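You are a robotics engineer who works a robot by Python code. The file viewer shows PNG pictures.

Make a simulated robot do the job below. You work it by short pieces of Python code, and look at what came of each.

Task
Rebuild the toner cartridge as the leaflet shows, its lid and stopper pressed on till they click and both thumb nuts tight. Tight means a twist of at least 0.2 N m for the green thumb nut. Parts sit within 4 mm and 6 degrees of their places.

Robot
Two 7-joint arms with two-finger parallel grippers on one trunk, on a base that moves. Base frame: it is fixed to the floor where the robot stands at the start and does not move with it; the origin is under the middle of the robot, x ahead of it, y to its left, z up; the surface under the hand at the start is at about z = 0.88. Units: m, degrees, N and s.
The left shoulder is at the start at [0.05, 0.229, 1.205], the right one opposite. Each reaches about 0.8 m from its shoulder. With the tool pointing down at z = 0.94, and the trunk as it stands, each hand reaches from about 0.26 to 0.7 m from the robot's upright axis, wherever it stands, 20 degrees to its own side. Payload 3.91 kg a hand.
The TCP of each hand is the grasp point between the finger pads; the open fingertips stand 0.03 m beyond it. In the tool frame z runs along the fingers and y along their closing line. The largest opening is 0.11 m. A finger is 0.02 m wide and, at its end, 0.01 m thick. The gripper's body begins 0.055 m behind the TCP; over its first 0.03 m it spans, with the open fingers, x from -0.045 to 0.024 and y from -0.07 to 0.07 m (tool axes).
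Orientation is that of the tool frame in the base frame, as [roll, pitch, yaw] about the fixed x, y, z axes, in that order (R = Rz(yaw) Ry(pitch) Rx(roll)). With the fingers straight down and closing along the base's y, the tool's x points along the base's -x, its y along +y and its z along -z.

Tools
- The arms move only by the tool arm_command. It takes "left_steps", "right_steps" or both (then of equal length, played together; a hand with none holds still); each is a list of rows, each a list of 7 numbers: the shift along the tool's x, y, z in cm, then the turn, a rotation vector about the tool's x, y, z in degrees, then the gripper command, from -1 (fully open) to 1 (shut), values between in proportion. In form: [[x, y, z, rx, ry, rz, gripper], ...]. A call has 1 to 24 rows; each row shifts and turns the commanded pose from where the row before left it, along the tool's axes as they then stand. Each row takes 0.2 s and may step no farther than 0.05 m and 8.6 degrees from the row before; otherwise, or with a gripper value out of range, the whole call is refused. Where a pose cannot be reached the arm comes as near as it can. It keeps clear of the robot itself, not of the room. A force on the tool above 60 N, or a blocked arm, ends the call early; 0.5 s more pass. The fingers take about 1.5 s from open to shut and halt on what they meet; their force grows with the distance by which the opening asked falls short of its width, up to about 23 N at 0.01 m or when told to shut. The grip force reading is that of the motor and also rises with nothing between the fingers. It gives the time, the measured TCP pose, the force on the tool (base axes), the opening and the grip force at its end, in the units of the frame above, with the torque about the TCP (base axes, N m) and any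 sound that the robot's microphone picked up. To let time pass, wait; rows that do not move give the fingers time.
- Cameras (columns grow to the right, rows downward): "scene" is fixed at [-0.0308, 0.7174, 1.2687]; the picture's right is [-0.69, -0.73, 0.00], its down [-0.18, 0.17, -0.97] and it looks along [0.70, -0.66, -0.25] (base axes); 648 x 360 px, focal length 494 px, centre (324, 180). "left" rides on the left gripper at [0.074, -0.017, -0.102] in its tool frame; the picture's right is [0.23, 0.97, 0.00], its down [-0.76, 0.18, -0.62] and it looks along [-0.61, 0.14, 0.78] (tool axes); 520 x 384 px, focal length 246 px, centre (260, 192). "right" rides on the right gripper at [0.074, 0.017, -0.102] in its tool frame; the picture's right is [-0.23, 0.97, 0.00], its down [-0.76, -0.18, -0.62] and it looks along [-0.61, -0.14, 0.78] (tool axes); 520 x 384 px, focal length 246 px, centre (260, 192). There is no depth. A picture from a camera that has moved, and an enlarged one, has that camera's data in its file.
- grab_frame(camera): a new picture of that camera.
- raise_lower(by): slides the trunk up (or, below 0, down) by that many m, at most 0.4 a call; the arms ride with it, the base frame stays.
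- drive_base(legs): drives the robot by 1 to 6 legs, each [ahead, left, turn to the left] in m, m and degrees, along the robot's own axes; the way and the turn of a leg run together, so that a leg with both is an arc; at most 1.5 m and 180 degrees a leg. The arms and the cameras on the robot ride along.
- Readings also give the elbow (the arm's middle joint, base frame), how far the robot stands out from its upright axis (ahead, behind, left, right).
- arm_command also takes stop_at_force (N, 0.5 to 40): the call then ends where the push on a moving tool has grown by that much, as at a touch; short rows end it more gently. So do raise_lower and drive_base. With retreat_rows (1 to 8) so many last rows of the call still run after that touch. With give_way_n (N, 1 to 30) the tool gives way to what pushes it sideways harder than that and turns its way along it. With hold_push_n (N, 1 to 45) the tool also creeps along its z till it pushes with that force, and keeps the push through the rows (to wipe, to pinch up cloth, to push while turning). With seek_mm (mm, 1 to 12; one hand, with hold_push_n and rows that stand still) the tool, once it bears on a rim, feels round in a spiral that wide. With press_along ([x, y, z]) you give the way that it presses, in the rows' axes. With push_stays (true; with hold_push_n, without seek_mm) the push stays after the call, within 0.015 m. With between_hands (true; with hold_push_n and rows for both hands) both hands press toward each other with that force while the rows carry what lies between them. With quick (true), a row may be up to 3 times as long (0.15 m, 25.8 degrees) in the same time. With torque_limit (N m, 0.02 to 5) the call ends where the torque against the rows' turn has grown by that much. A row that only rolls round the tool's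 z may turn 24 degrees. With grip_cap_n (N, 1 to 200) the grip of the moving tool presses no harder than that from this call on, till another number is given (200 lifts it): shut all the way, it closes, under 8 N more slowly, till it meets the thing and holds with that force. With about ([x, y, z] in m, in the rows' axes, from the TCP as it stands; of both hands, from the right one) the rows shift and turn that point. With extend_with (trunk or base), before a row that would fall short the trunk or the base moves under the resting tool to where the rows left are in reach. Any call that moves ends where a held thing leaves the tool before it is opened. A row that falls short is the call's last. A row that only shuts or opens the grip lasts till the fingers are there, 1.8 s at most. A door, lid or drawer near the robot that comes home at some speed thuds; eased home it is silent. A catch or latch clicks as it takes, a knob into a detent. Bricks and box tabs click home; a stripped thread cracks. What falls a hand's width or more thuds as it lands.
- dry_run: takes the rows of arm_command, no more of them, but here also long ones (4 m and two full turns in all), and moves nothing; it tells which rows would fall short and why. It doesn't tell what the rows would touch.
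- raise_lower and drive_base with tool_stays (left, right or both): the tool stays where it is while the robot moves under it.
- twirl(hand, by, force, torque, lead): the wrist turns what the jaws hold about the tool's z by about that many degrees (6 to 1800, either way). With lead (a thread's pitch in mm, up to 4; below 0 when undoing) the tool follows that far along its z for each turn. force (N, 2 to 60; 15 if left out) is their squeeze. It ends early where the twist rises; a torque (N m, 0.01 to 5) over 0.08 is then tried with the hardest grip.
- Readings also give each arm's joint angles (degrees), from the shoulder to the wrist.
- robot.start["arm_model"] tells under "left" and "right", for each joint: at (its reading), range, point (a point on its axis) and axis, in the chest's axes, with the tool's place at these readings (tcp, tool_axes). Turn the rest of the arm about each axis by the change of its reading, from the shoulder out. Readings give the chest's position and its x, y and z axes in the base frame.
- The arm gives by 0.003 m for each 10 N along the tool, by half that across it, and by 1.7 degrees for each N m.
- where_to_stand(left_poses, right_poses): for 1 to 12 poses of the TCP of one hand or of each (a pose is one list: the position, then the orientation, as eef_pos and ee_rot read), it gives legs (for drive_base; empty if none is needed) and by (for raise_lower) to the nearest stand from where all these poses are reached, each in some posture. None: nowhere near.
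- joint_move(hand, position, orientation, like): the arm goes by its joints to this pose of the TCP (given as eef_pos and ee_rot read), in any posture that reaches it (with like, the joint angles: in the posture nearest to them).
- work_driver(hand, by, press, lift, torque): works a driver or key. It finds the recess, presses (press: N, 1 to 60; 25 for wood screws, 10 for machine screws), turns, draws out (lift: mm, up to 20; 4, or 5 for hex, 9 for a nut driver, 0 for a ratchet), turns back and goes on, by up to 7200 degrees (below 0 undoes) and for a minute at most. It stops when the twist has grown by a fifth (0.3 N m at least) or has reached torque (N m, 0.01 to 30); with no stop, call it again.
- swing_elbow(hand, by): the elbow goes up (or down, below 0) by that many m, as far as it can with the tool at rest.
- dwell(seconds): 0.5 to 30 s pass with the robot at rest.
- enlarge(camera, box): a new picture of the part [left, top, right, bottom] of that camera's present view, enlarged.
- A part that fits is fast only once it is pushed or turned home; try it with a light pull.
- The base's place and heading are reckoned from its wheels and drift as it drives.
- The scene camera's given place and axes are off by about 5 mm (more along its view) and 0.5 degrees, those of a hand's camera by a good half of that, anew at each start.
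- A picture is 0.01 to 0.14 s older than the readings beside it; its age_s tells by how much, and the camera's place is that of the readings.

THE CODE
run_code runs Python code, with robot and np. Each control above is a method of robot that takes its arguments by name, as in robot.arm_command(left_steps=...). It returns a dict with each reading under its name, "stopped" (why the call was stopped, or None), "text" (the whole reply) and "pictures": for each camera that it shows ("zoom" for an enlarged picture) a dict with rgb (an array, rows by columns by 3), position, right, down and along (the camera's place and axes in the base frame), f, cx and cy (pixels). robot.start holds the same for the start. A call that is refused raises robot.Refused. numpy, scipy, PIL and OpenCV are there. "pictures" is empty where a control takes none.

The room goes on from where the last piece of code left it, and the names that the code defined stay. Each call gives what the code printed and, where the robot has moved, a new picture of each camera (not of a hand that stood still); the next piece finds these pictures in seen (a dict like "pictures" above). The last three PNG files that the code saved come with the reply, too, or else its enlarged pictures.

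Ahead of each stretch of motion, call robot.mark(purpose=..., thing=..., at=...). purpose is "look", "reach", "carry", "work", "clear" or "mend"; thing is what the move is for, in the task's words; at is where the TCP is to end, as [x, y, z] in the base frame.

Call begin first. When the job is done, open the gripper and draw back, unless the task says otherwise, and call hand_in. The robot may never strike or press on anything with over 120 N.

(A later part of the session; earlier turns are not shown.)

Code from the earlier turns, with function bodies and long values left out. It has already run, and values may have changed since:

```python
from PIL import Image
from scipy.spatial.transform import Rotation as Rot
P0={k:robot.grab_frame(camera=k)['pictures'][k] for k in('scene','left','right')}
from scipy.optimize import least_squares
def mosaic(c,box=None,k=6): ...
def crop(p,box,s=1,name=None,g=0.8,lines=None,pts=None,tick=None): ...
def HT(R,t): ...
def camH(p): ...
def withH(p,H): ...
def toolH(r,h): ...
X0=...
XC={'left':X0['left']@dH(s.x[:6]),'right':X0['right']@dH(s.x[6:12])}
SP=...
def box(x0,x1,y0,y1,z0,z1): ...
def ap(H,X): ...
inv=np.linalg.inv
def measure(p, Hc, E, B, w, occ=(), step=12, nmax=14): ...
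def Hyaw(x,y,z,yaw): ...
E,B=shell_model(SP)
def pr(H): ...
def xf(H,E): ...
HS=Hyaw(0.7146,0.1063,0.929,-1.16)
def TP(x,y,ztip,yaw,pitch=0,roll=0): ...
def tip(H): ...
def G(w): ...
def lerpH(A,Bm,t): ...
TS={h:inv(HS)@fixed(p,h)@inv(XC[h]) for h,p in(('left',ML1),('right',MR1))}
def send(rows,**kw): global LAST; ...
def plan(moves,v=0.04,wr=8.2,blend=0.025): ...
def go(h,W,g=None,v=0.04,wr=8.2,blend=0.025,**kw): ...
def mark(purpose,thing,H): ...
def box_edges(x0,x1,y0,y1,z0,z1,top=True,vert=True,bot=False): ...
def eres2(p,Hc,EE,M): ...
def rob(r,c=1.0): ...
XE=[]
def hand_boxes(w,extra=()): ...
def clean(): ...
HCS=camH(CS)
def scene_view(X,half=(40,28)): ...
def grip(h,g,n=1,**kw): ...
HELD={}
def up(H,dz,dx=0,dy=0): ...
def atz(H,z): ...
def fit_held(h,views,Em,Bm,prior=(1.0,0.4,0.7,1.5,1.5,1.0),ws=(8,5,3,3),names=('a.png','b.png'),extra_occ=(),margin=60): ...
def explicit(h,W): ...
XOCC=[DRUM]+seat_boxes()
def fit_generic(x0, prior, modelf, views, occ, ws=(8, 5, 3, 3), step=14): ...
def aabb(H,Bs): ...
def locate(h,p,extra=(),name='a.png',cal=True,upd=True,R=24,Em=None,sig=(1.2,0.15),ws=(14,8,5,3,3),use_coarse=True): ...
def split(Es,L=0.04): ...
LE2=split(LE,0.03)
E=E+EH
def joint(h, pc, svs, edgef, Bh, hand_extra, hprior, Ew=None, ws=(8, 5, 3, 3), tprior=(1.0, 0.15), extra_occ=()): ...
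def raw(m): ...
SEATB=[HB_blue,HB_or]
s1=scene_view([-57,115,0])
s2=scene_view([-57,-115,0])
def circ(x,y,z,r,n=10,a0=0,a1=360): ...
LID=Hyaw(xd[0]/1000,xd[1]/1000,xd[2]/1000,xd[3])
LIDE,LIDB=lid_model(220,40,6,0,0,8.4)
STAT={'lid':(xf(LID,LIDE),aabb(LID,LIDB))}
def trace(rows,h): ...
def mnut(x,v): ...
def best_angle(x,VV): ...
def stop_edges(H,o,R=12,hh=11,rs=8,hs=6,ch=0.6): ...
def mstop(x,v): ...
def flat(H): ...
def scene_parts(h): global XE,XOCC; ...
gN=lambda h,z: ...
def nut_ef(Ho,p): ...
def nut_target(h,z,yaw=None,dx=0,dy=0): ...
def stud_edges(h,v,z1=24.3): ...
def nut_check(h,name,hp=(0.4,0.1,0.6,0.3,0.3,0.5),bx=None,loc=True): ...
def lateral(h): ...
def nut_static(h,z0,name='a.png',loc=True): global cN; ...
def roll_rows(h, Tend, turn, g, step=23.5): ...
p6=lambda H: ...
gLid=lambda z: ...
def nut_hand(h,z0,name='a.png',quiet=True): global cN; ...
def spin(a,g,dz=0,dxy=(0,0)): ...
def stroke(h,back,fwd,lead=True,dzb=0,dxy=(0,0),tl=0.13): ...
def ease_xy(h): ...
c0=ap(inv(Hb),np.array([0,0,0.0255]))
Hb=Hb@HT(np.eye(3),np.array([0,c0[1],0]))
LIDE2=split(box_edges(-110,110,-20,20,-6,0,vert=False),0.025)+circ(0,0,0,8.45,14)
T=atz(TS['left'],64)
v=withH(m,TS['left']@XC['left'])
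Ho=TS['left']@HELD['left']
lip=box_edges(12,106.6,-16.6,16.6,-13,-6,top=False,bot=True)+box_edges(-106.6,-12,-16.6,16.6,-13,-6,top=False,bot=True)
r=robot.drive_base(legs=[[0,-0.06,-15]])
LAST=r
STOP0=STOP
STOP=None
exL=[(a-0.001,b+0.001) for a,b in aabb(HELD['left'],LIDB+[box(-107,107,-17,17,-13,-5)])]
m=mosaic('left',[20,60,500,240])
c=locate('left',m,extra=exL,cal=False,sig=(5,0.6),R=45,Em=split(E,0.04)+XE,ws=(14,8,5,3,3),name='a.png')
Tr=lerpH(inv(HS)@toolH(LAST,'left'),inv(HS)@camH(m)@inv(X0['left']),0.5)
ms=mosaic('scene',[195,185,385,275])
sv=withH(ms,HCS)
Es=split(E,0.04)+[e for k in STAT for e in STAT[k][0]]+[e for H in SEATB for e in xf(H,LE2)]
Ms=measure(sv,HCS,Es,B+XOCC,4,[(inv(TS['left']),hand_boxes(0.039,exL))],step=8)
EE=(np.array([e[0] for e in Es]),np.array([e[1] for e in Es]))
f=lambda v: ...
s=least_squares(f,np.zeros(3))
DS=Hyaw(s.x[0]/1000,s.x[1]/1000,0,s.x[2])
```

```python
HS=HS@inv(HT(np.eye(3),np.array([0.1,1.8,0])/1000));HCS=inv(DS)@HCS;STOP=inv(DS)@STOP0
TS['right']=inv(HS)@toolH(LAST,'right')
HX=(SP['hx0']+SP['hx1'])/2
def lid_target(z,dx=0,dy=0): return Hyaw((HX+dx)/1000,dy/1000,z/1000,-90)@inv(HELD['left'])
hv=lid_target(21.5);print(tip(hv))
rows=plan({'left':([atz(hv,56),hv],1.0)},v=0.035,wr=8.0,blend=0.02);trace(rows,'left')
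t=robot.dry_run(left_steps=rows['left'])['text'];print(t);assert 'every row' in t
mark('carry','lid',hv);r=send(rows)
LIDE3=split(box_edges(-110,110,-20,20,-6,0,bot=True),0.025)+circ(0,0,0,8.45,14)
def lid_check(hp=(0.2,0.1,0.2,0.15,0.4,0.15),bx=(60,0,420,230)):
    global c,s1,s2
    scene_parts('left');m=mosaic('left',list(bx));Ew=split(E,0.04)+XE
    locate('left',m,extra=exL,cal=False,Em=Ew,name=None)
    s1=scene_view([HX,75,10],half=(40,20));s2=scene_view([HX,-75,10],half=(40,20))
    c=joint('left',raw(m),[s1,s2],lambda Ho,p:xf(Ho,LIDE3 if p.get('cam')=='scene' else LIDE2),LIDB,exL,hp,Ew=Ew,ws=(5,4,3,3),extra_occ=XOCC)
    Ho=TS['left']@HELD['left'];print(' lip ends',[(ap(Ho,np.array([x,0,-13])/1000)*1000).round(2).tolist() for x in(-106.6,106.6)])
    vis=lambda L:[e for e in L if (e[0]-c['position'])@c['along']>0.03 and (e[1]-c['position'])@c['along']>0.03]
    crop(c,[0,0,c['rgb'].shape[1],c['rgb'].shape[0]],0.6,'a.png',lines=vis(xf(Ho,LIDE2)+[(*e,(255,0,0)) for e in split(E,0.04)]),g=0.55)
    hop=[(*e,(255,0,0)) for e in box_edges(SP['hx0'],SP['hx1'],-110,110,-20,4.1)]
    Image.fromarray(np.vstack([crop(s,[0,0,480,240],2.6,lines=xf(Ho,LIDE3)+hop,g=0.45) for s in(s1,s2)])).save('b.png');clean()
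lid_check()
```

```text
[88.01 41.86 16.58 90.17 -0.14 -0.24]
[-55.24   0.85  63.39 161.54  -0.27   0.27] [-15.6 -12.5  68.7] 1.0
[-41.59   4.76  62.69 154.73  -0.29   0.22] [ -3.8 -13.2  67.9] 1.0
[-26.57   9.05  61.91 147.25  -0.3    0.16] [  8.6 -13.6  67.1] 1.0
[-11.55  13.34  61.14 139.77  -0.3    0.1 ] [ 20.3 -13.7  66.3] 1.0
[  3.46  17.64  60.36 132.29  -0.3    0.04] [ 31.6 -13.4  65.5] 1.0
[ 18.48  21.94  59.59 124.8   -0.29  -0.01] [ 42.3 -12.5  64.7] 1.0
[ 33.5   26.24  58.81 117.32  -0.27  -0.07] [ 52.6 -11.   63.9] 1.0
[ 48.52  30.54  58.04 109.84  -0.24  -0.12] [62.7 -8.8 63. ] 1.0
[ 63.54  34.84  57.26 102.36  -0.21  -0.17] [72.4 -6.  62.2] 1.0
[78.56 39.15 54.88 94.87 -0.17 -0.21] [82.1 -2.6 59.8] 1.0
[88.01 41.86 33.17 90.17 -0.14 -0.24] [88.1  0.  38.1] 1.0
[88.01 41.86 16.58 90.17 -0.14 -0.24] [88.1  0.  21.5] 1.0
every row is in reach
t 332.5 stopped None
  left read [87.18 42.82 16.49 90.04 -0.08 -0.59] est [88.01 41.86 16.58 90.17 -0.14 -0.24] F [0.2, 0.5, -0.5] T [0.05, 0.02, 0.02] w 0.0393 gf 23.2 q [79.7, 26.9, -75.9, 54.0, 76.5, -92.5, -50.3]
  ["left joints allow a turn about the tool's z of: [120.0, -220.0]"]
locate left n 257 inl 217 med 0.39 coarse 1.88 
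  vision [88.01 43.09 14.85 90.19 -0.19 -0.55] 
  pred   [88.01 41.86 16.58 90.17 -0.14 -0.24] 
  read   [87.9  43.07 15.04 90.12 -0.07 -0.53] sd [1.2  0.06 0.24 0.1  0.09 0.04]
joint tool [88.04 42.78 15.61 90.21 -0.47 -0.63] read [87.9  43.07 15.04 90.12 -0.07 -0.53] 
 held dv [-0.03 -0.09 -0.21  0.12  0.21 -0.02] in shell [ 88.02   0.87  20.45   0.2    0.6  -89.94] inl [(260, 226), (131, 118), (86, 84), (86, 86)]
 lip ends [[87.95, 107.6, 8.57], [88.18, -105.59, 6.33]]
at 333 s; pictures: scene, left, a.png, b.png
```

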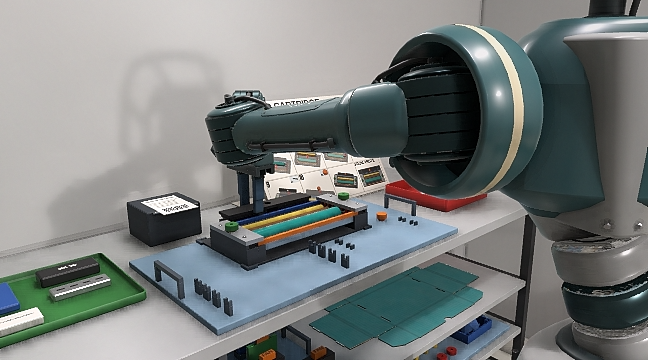

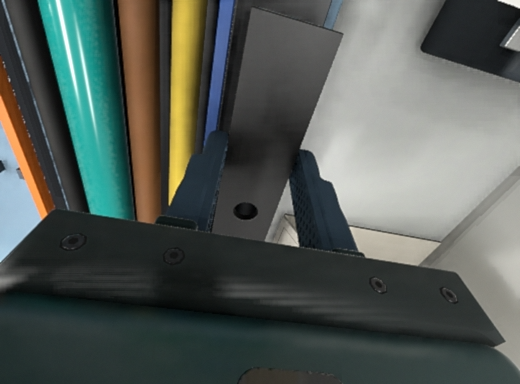

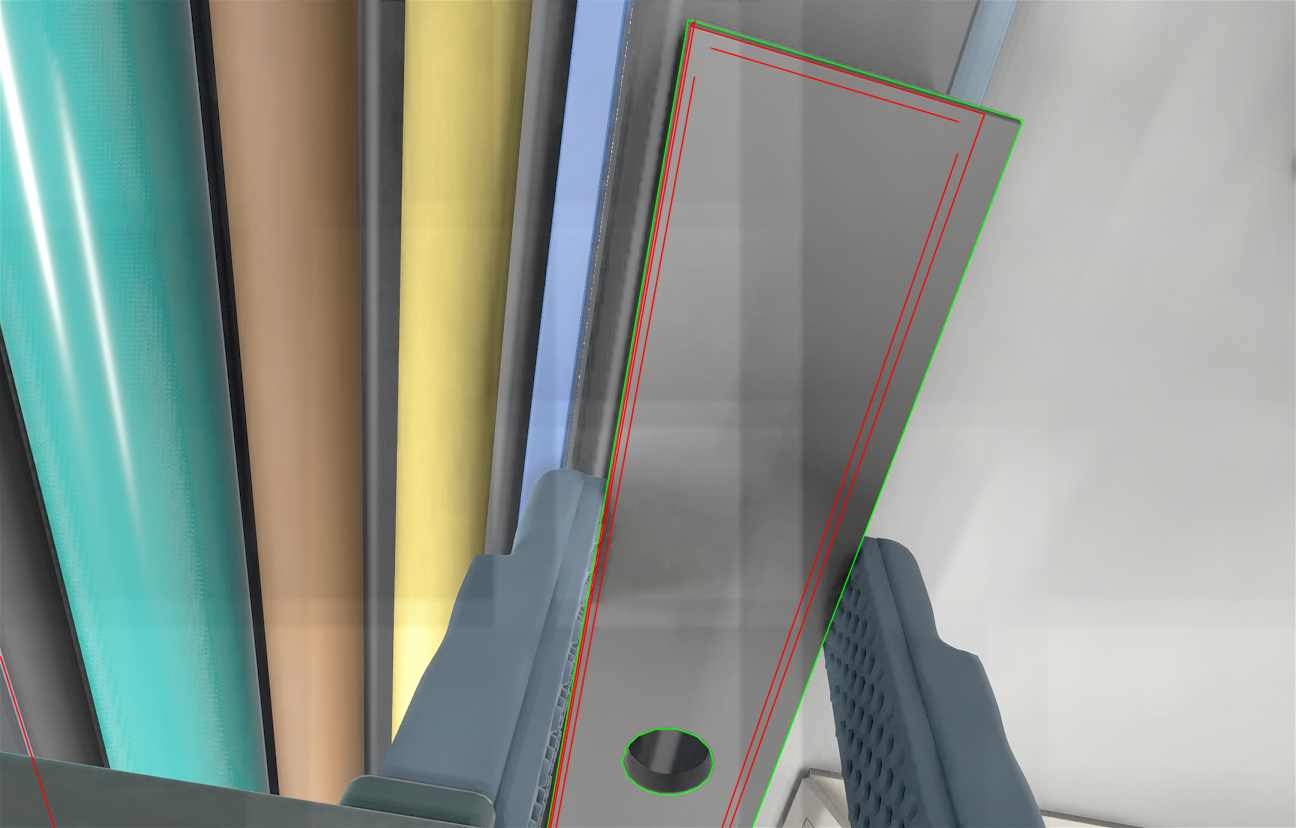

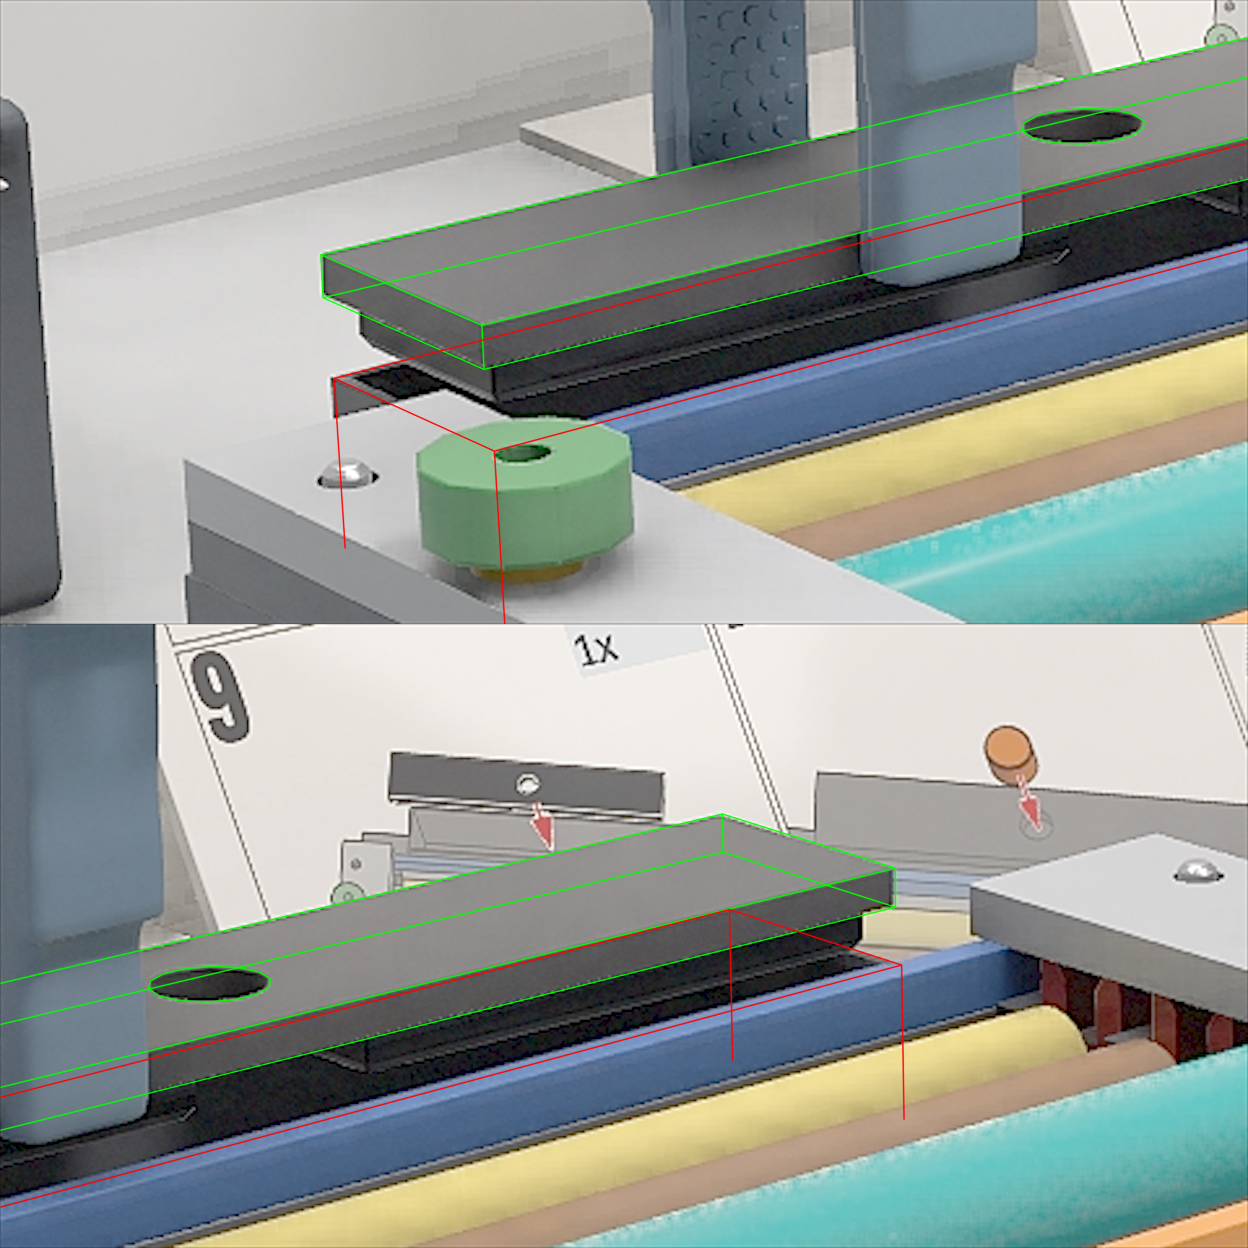

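```python
W=[lid_target(19.2),lid_target(13.6)];mark('carry','lid',W[-1])
r=go('left',W,1.0,v=0.0012,blend=0.0005,stop_at_force=4.5)
lid_check()
```

```text
t 334.4 stopped None
  left read [88.03 41.86 10.59 90.24  0.22  0.51] est [88.13 41.87  8.32 90.15 -0.26 -0.03] F [-0.3, 0.7, -0.7] T [0.03, 0.01, 0.06] w 0.0393 gf 22.8 q [79.0, 26.8, -75.4, 53.2, 76.9, -91.6, -51.1]
  ["left joints allow a turn about the tool's z of: [120.0, -220.0]"]
locate left n 275 inl 197 med 0.6 coarse 2.03 
  vision [88.43 41.28  7.84 90.16  0.27  0.26] 
  pred   [88.13 41.87  8.32 90.15 -0.26 -0.03] 
  read   [87.91 41.73  8.92 90.18  0.25  0.47] sd [0.05 0.04 0.24 0.09 0.08 0.04]
joint tool [88.68 41.32  9.7  90.13 -0.29  0.12] read [87.91 41.73  8.92 90.18  0.25  0.47] 
 held dv [-0.02  0.01  0.03  0.17 -0.39  0.15] in shell [ 88.63  -0.55  15.06  -0.14  -0.55 -90.17] inl [(262, 222), (128, 105), (81, 78), (83, 77)]
 lip ends [[88.91, 105.92, 1.04], [88.28, -107.26, 3.08]]
at 334 s; pictures: scene, left, a.png, b.png
```

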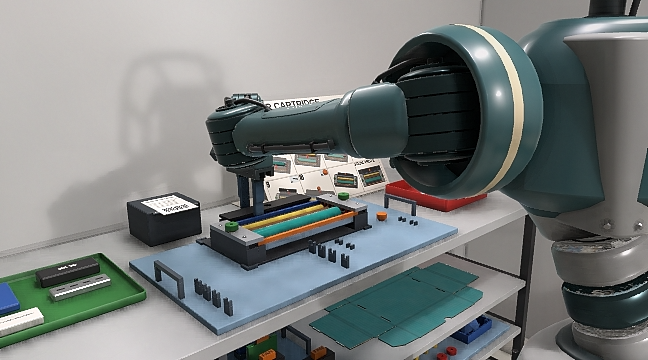

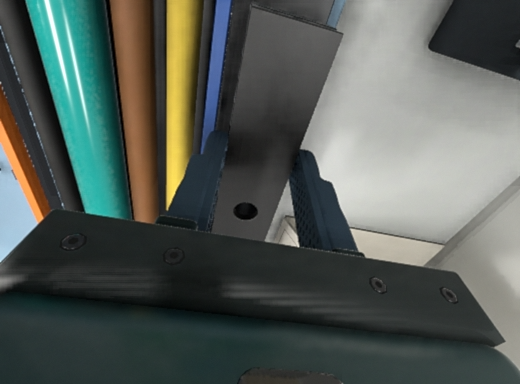

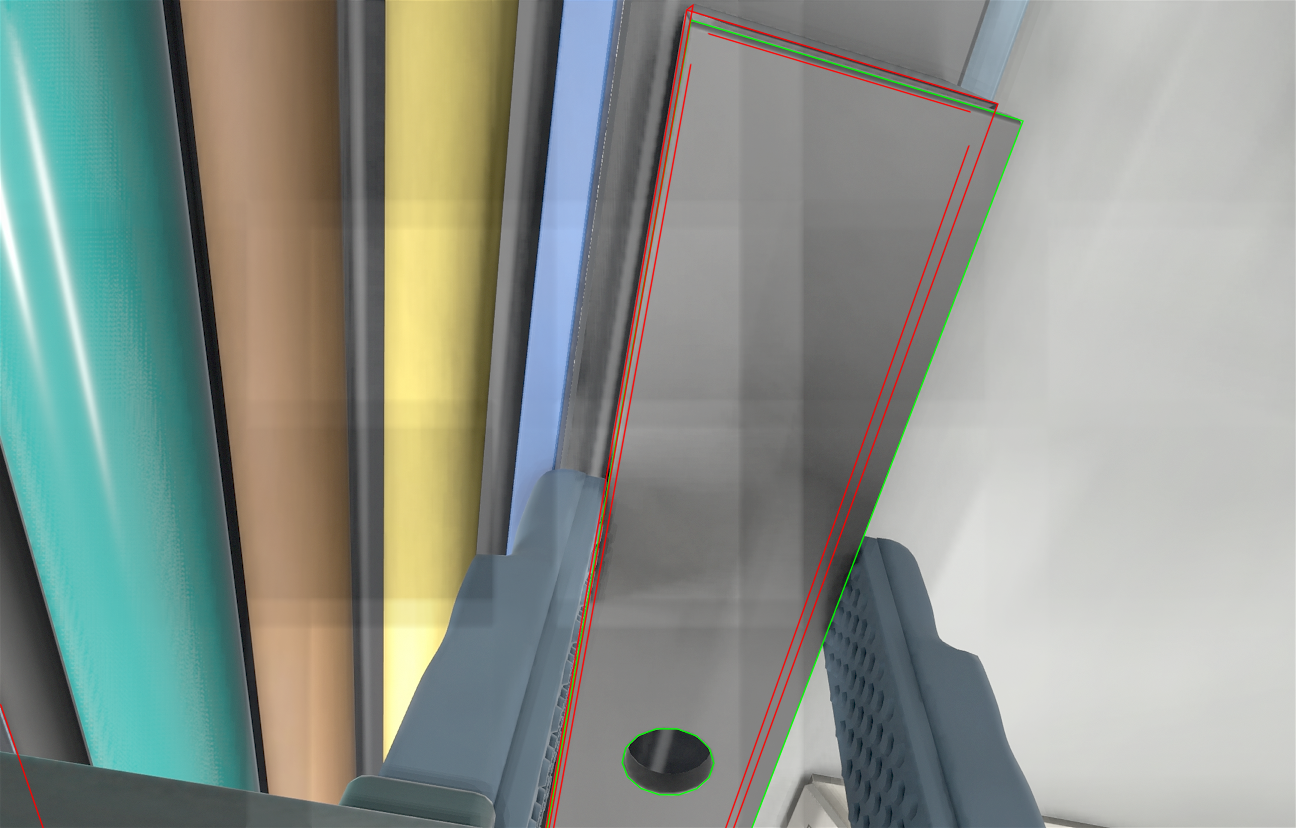

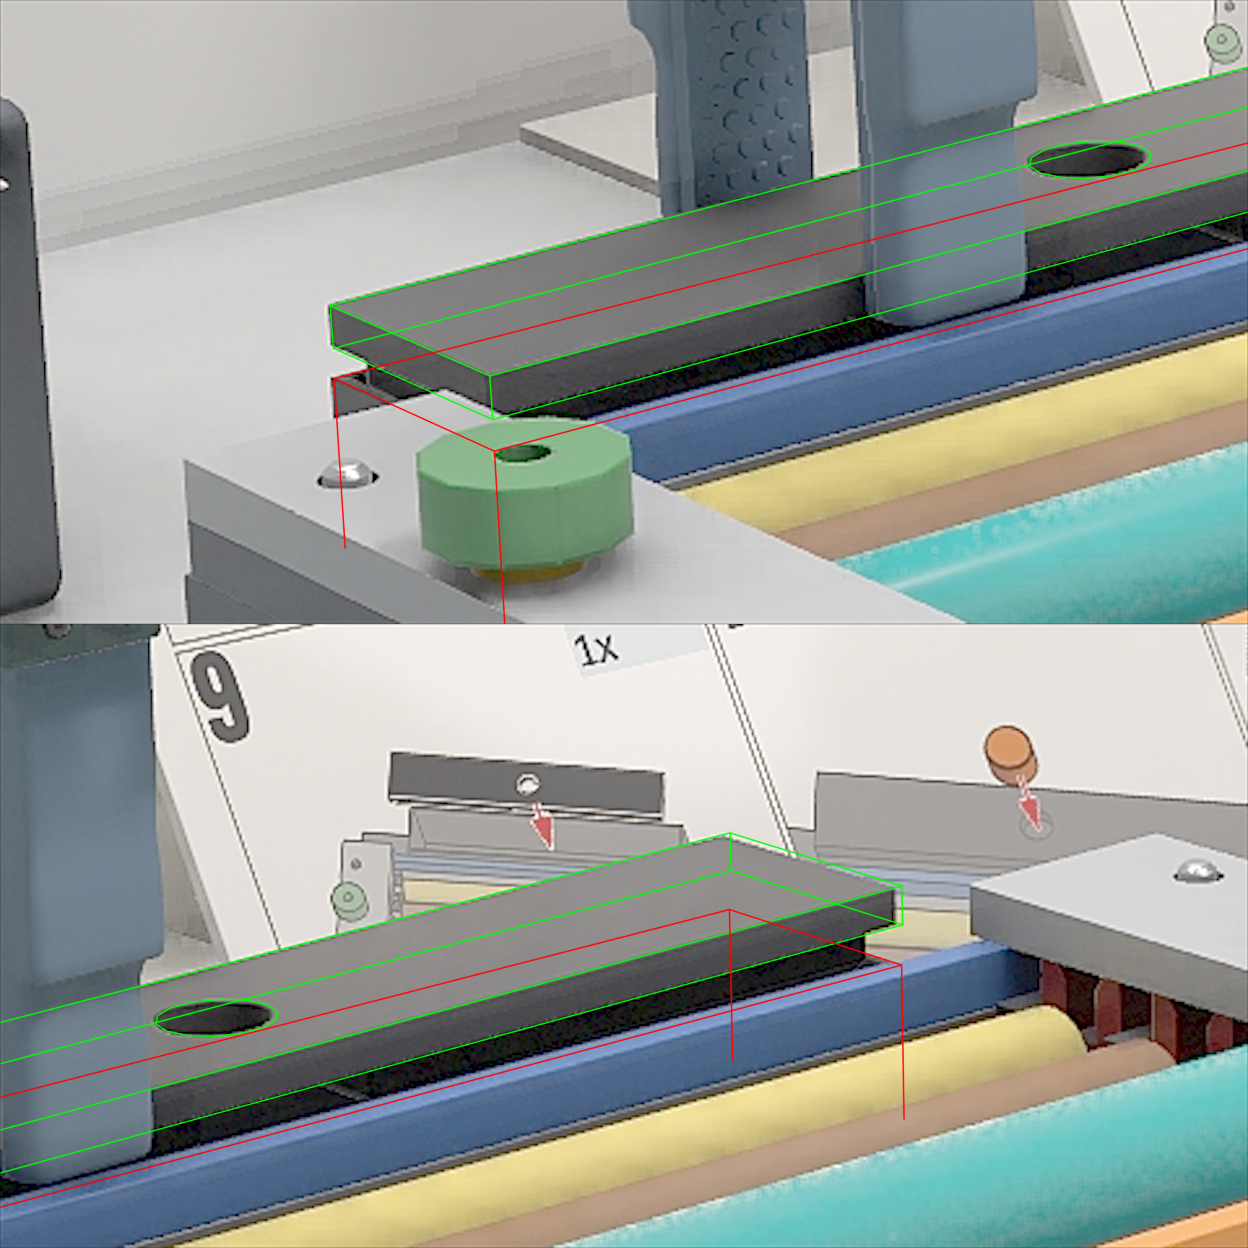

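```python
mark('clear','lid',TS['left']);r=grip('left',G(44))
def lid_static(z0=12):
    global s1,s2
    s1=scene_view([HX,75,10],half=(40,20));s2=scene_view([HX,-75,10],half=(40,20));w=LAST['left_grip_width']
    hb=aabb(TS['left'],[box(-10.5,10.5,s*(w*500),s*(w*500+14),-60,31) for s in(-1,1)])
    HH=lambda p:HT(Rot.from_euler('xyz',[p[3],p[4],p[5]-90],degrees=True).as_matrix(),np.array(p[:3])/1000)
    mf=lambda p,v:(xf(HH(p),LIDE3),[box(p[0]-19.5,p[0]+19.5,-109,109,p[2]-5,p[2]-1)])
    scene_parts('left')
    p=fit_generic([HX,0,z0,0,0,0],[.3,.5,3,1,1,.1],mf,[(s1,None),(s2,None)],B+XOCC+hb,ws=(12,8,5,3,3),step=6)
    print(' top at the ends',[round(ap(HH(p),np.array([x,0,0]))[2]*1000,2) for x in(-.11,.11)])
    hop=[(*e,(255,0,0)) for e in box_edges(SP['hx0'],SP['hx1'],-110,110,-20,4.1)]
    Image.fromarray(np.vstack([crop(s,[0,0,480,240],2.6,lines=mf(p,s)[0]+hop,g=0.45) for s in(s1,s2)])).save('b.png');clean();return HH(p)
HELD['left']=None;LID=lid_static(12)
```

```text
t 335.2 stopped None
  left read [88.03 41.86 10.59 90.24  0.22  0.51] est [88.68 41.32  9.7  90.13 -0.29  0.12] F [-0.2, -0.7, -0.6] T [-0.02, 0.05, -0.03] w 0.0444 gf 0.0 q [79.0, 26.8, -75.4, 53.2, 76.9, -91.6, -51.1]
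  ["left joints allow a turn about the tool's z of: [120.0, -220.0]"]
[88.12  0.03 11.25  0.4  -0.01  0.04] 
 sd [0.28 0.25 0.12 0.14 0.05 0.09] [(104, 103), (111, 111)]
 top at the ends [np.float64(11.24), np.float64(11.27)]
at 335 s; pictures: scene, left, b.png
```

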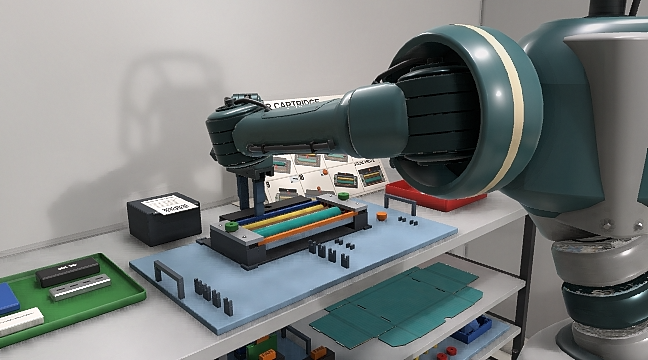

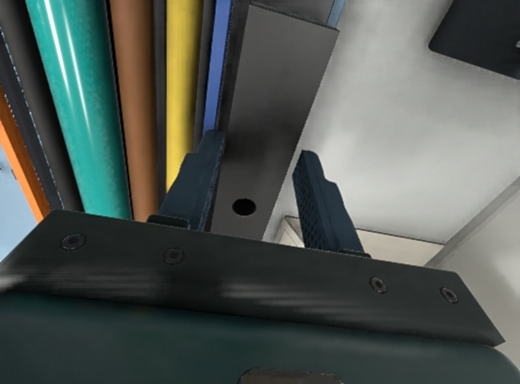

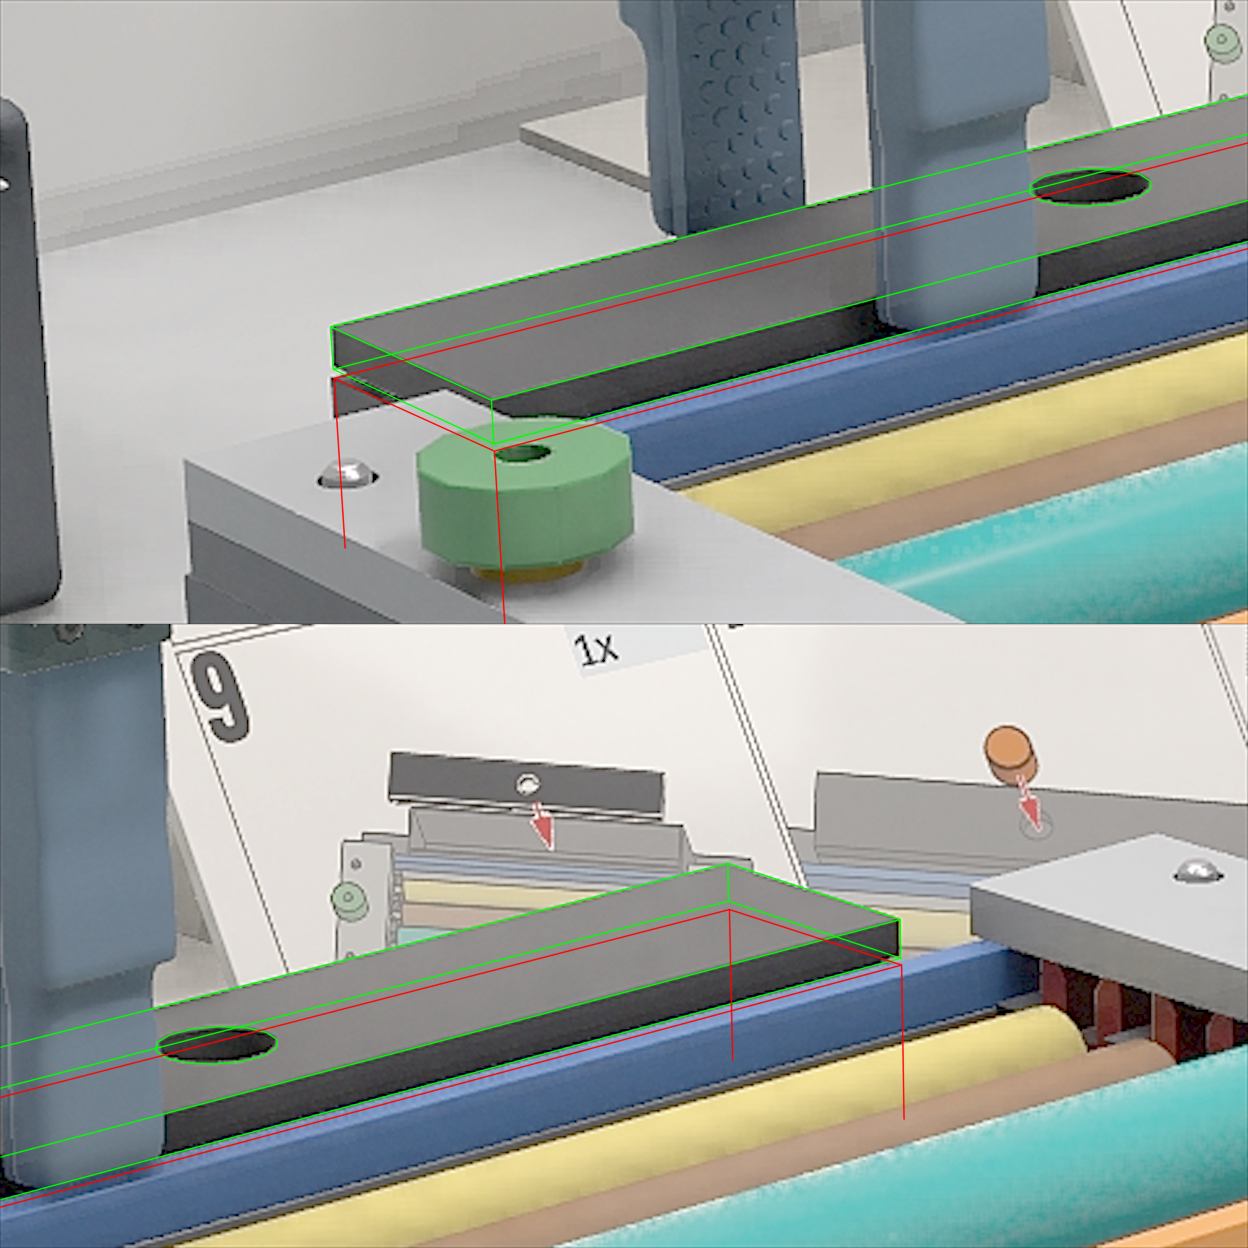

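```python
T=TS['left'];hp_=TP(HX,0,15.5,90)
W=[atz(T,17),up(atz(T,22),0,-0.1,-7),TP(HX,22,23,90),TP(HX,8,22,90),TP(HX,0,19,90),hp_]
rows=explicit('left',W)
for i,row in enumerate(rows['left']): row[6]=G(44) if i<2 else G(17)
mark('reach','lid',hp_);r=send(rows)
scene_parts('left');Ew=split(E,0.04)+XE+xf(LID,LIDE2);STAT['lid']=(xf(LID,LIDE2),aabb(LID,LIDB));scene_parts('left')
m=mosaic('left',[60,0,420,230]);c=locate('left',m,cal=False,Em=split(E,0.04)+XE,name='a.png')
```

```text
t 336.7 stopped None
  left read [87.83 -0.54 17.6  90.04  0.32  0.31] est [88.08 -0.   15.5  90.    0.    0.  ] F [-0.6, -0.6, -0.5] T [0.04, 0.01, 0.01] w 0.0171 gf 0.0 q [80.0, 20.4, -75.0, 48.4, 75.8, -92.2, -49.5]
  ["left joints allow a turn about the tool's z of: [120.0, -220.0]"]
locate left n 260 inl 161 med 1.21 coarse 2.39 
  vision [88.34  1.28 16.69 90.2  -0.23  0.22] 
  pred   [88.08 -0.   15.5  90.    0.    0.  ] 
  read   [87.64  0.35 15.88 90.09  0.32  0.34] sd [0.12 0.06 0.12 0.07 0.08 0.03]
at 337 s; pictures: scene, left, a.png
```

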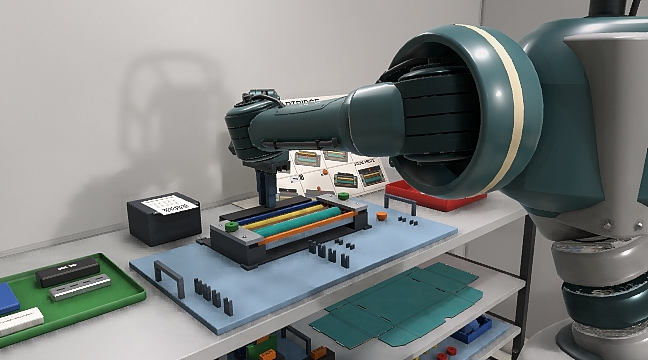

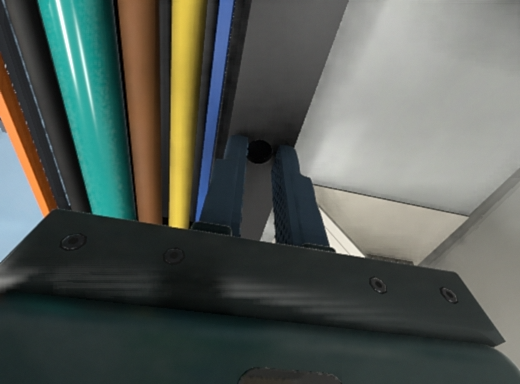

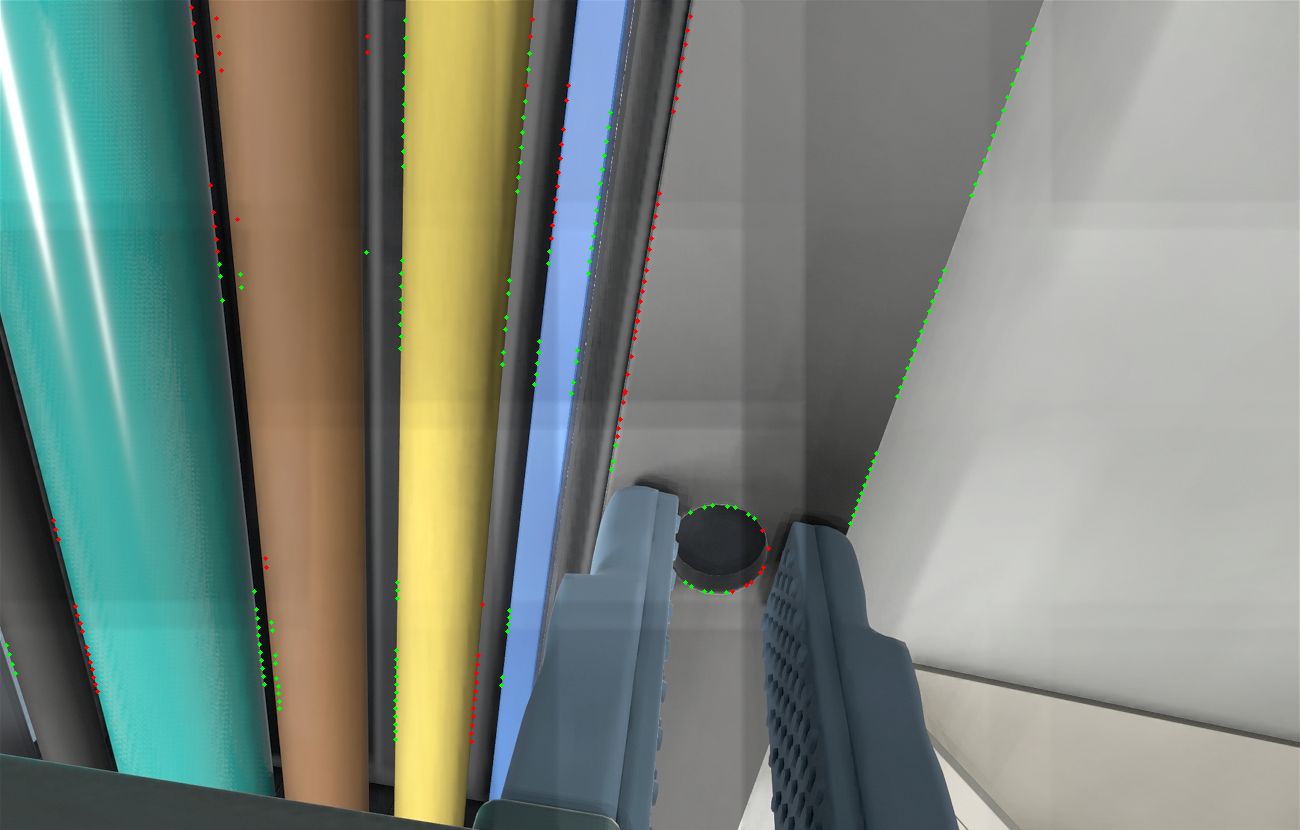

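```python
mark('work','lid',atz(TS['left'],11.3))
g=G(17);r=send({'left':[[0.02,0,0.2,0,0,0,g],[0.03,0,0.18,0,0,0,g]]+[[0,0,0.11,0,0,0,g]]*7})
print(r['text'])
```

```text
t 338.7 stopped None
  left read [87.62  0.3  12.9  90.04 -0.08  0.41] est [88.38  1.73  5.18 90.2  -0.23  0.22] F [2.2, 1.5, 14.8] T [0.18, 0.1, -0.08] w 0.017 gf 0.1 q [79.6, 20.4, -74.9, 48.4, 75.4, -91.6, -49.6]
  ["left joints allow a turn about the tool's z of: [120.0, -220.0]"]
t: 338.7
left_eef_pos: [0.8051, 0.103, 0.9687]
left_ee_rot: [179.9, 0.4, 88.9]
left_ft_force: [2.2, 1.5, 14.8]
left_ft_torque: [0.18, 0.1, -0.08]
left_grip_width: 0.017
left_gripper_force: 0.1
left_joint angles: [79.6, 20.4, -74.9, 48.4, 75.4, -91.6, -49.6]
left_elbow: [0.5685, 0.2873, 1.1536]
right_eef_pos: [0.4854, -0.3523, 1.0382]
right_ee_rot: [-179.9, 0.1, 18.6]
right_ft_force: [0.6, 0.1, 0.4]
right_ft_torque: [-0.01, 0.02, -0.01]
right_grip_width: 0.0344
right_gripper_force: 0.0
right_joint angles: [85.8, 66.1, -80.2, 107.9, -89.6, 96.3, 8.1]
right_elbow: [0.2116, -0.4682, 1.1947]
left joints allow a turn about the tool's z of: [120.0, -220.0]
trunk travel left (down, up): [-0.42, 0.083]
robot x, y, heading: [0.1556, 0.0709, -14.7]
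stands out: [0.68, 0.295, 0.386, 0.57]
chest position: [0.1529, 0.0694, 1.2013]
chest axes: [[0.9661, -0.2583, 0.0012], [0.2583, 0.9661, 0.0004], [-0.0013, -0.0001, 1.0]]
at 339 s; pictures: scene, left
```

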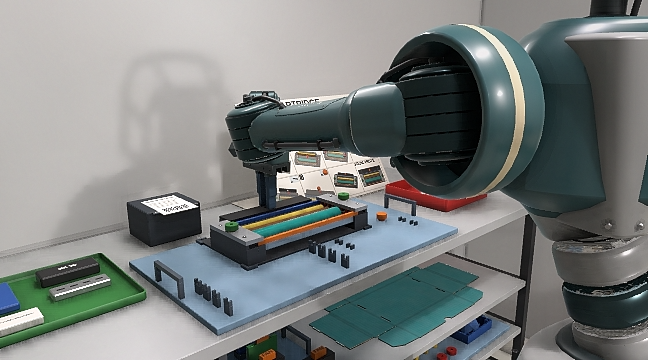

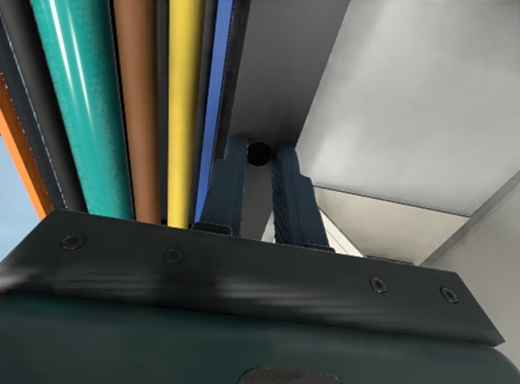

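```python
def extra_lines(r): 
    return [l for l in r['text'].split('\n') if not l.startswith(('t:','left_','right_','trunk','robot x','stands','chest','left joints','right joints'))]
depth=0
for k in range(4):
    r=send({'left':[[0,0,0.1,0,0,0,G(17)]]*3});depth+=3
    if extra_lines(r) or r['left_ft_force'][2]>36:break
print(depth,extra_lines(r))
TSc=TS['left'].copy();TS['left']=atz(TS['left'],11.5);LID=lid_static(10.5);TS['left']=TSc
```

```text
t 339.6 stopped None
  left read [87.52  0.2  12.8  90.04 -0.08  0.41] est [88.39  1.72  2.18 90.2  -0.23  0.22] F [0.9, 1.2, 19.0] T [0.22, 0.14, -0.01] w 0.0167 gf 0.0 q [79.6, 20.3, -74.9, 48.1, 75.4, -91.6, -49.7]
  ["left joints allow a turn about the tool's z of: [120.0, -220.0]"]
t 340.5 stopped None
  left read [88.48 -0.23 12.9  90.14  0.02  0.31] est [88.4   1.71 -0.82 90.2  -0.23  0.22] F [0.5, -0.1, 23.3] T [0.28, 0.08, -0.01] w 0.0164 gf 0.0 q [79.5, 20.0, -74.9, 47.6, 75.3, -91.6, -50.0]
  ["left joints allow a turn about the tool's z of: [120.0, -220.0]", 'heard: snap']
6 ['heard: snap']
[88.16  0.24 10.12  0.44 -0.06  0.02] 
 sd [0.28 0.26 0.12 0.17 0.05 0.09] [(59, 57), (54, 53)]
 top at the ends [np.float64(10.01), np.float64(10.22)]
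at 341 s; pictures: scene, b.png
```

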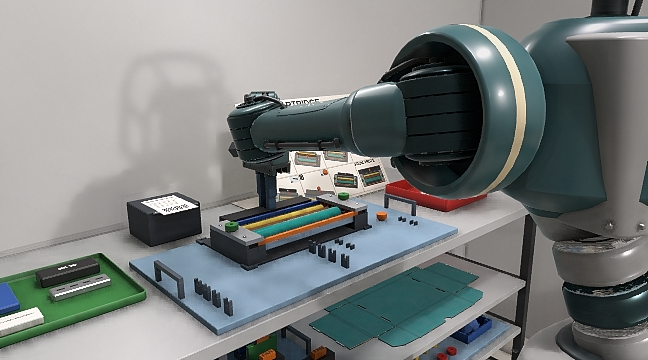

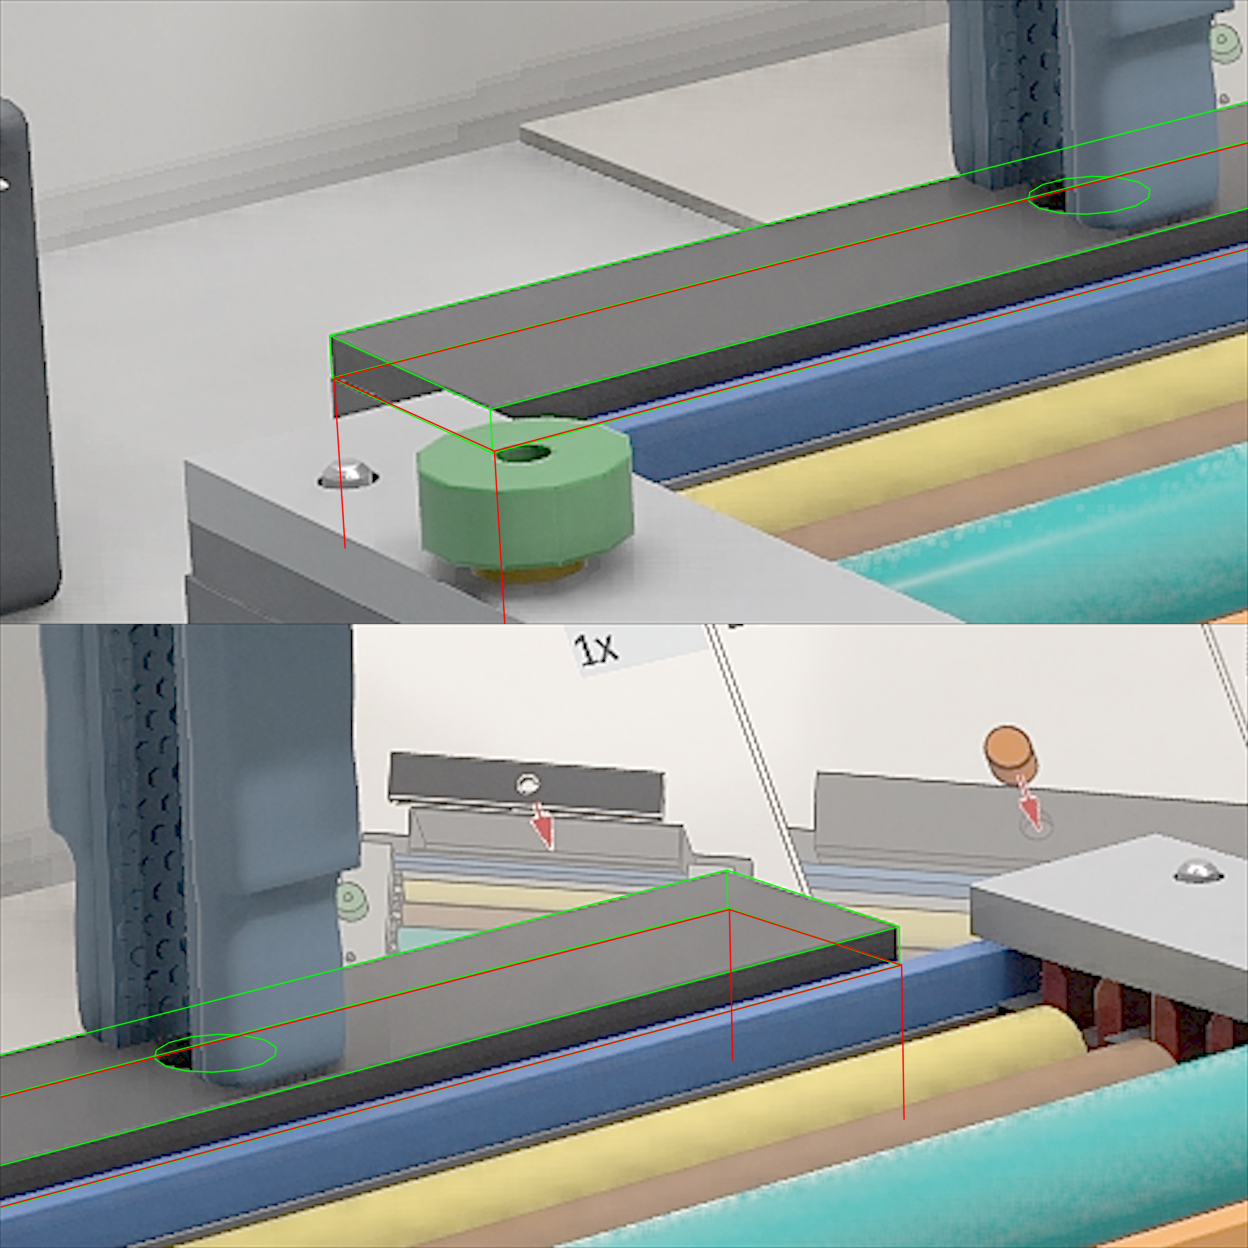

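```python
LID=Hyaw(HX/1000,0,0.0101,-90);STAT['lid']=(xf(LID,LIDE2),aabb(LID,LIDB))
gS=lambda z:TP(STOP[0,3]*1000,STOP[1,3]*1000,z,90)
hs=gS(-9);W=[atz(TS['left'],52),atz(hs,52),hs]
rows=plan({'left':(W,lambda u,H:G(17) if u<0.25 else G(33))},v=0.04,blend=0.02);trace(rows,'left')
t=robot.dry_run(left_steps=rows['left'])['text'];print(t);assert 'every row' in t
mark('reach','orange stopper',hs);r=send(rows)
scene_parts('left');m=mosaic('left',[130,0,470,215]);c=locate('left',m,cal=False,sig=(2,0.2),name='a.png')
LID1=lid_static(10.1)
```

```text
[88.4   1.71 15.94 90.2  -0.23  0.22]  0.69
[85.17 -3.23 47.81 90.19 -0.22  0.21]  0.69
[ 65.5  -33.3   52.    90.16  -0.19   0.18]  0.4
[ 45.32 -64.13  52.    90.14  -0.16   0.15]  0.4
[ 25.14 -94.97  52.    90.11  -0.13   0.12]  0.4
[   4.96 -125.81   52.     90.08   -0.09    0.09]  0.4
[ -15.22 -156.64   52.     90.05   -0.06    0.06]  0.4
[ -35.4  -187.48   52.     90.03   -0.03    0.03]  0.4
[ -53.07 -214.49   41.11   90.     -0.      0.  ]  0.4
[ -53.83 -215.65    7.75   90.      0.      0.  ]  0.4
[ -53.83 -215.65   -9.     90.      0.      0.  ]  0.4
every row is in reach
t 343.1 stopped None
  left read [ -54.36 -216.21   -8.69   89.64    0.62   -0.09] est [ -53.83 -215.65   -9.     90.      0.      0.  ] F [0.2, -0.7, 0.1] T [0.01, -0.01, 0.01] w 0.033 gf 0.0 q [77.2, -2.4, -79.7, 55.1, 73.8, -91.6, -20.3]
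  ["left joints allow a turn about the tool's z of: [150.0, -200.0]"]
locate left n 153 inl 119 med 0.44 coarse 2.42 
  vision [ -54.39 -215.99   -9.77   89.5     0.63    0.44] 
  pred   [ -53.83 -215.65   -9.     90.      0.      0.  ] 
  read   [ -55.26 -215.44   -9.04   89.62    0.62   -0.09] sd [0.02 0.06 0.06 0.08 0.05 0.03]
[88.15  0.22 10.17  0.38 -0.02  0.02] 
 sd [0.28 0.25 0.12 0.14 0.05 0.09] [(97, 97), (100, 99)]
 top at the ends [np.float64(10.12), np.float64(10.21)]
at 343 s; pictures: scene, left, a.png, b.png
```

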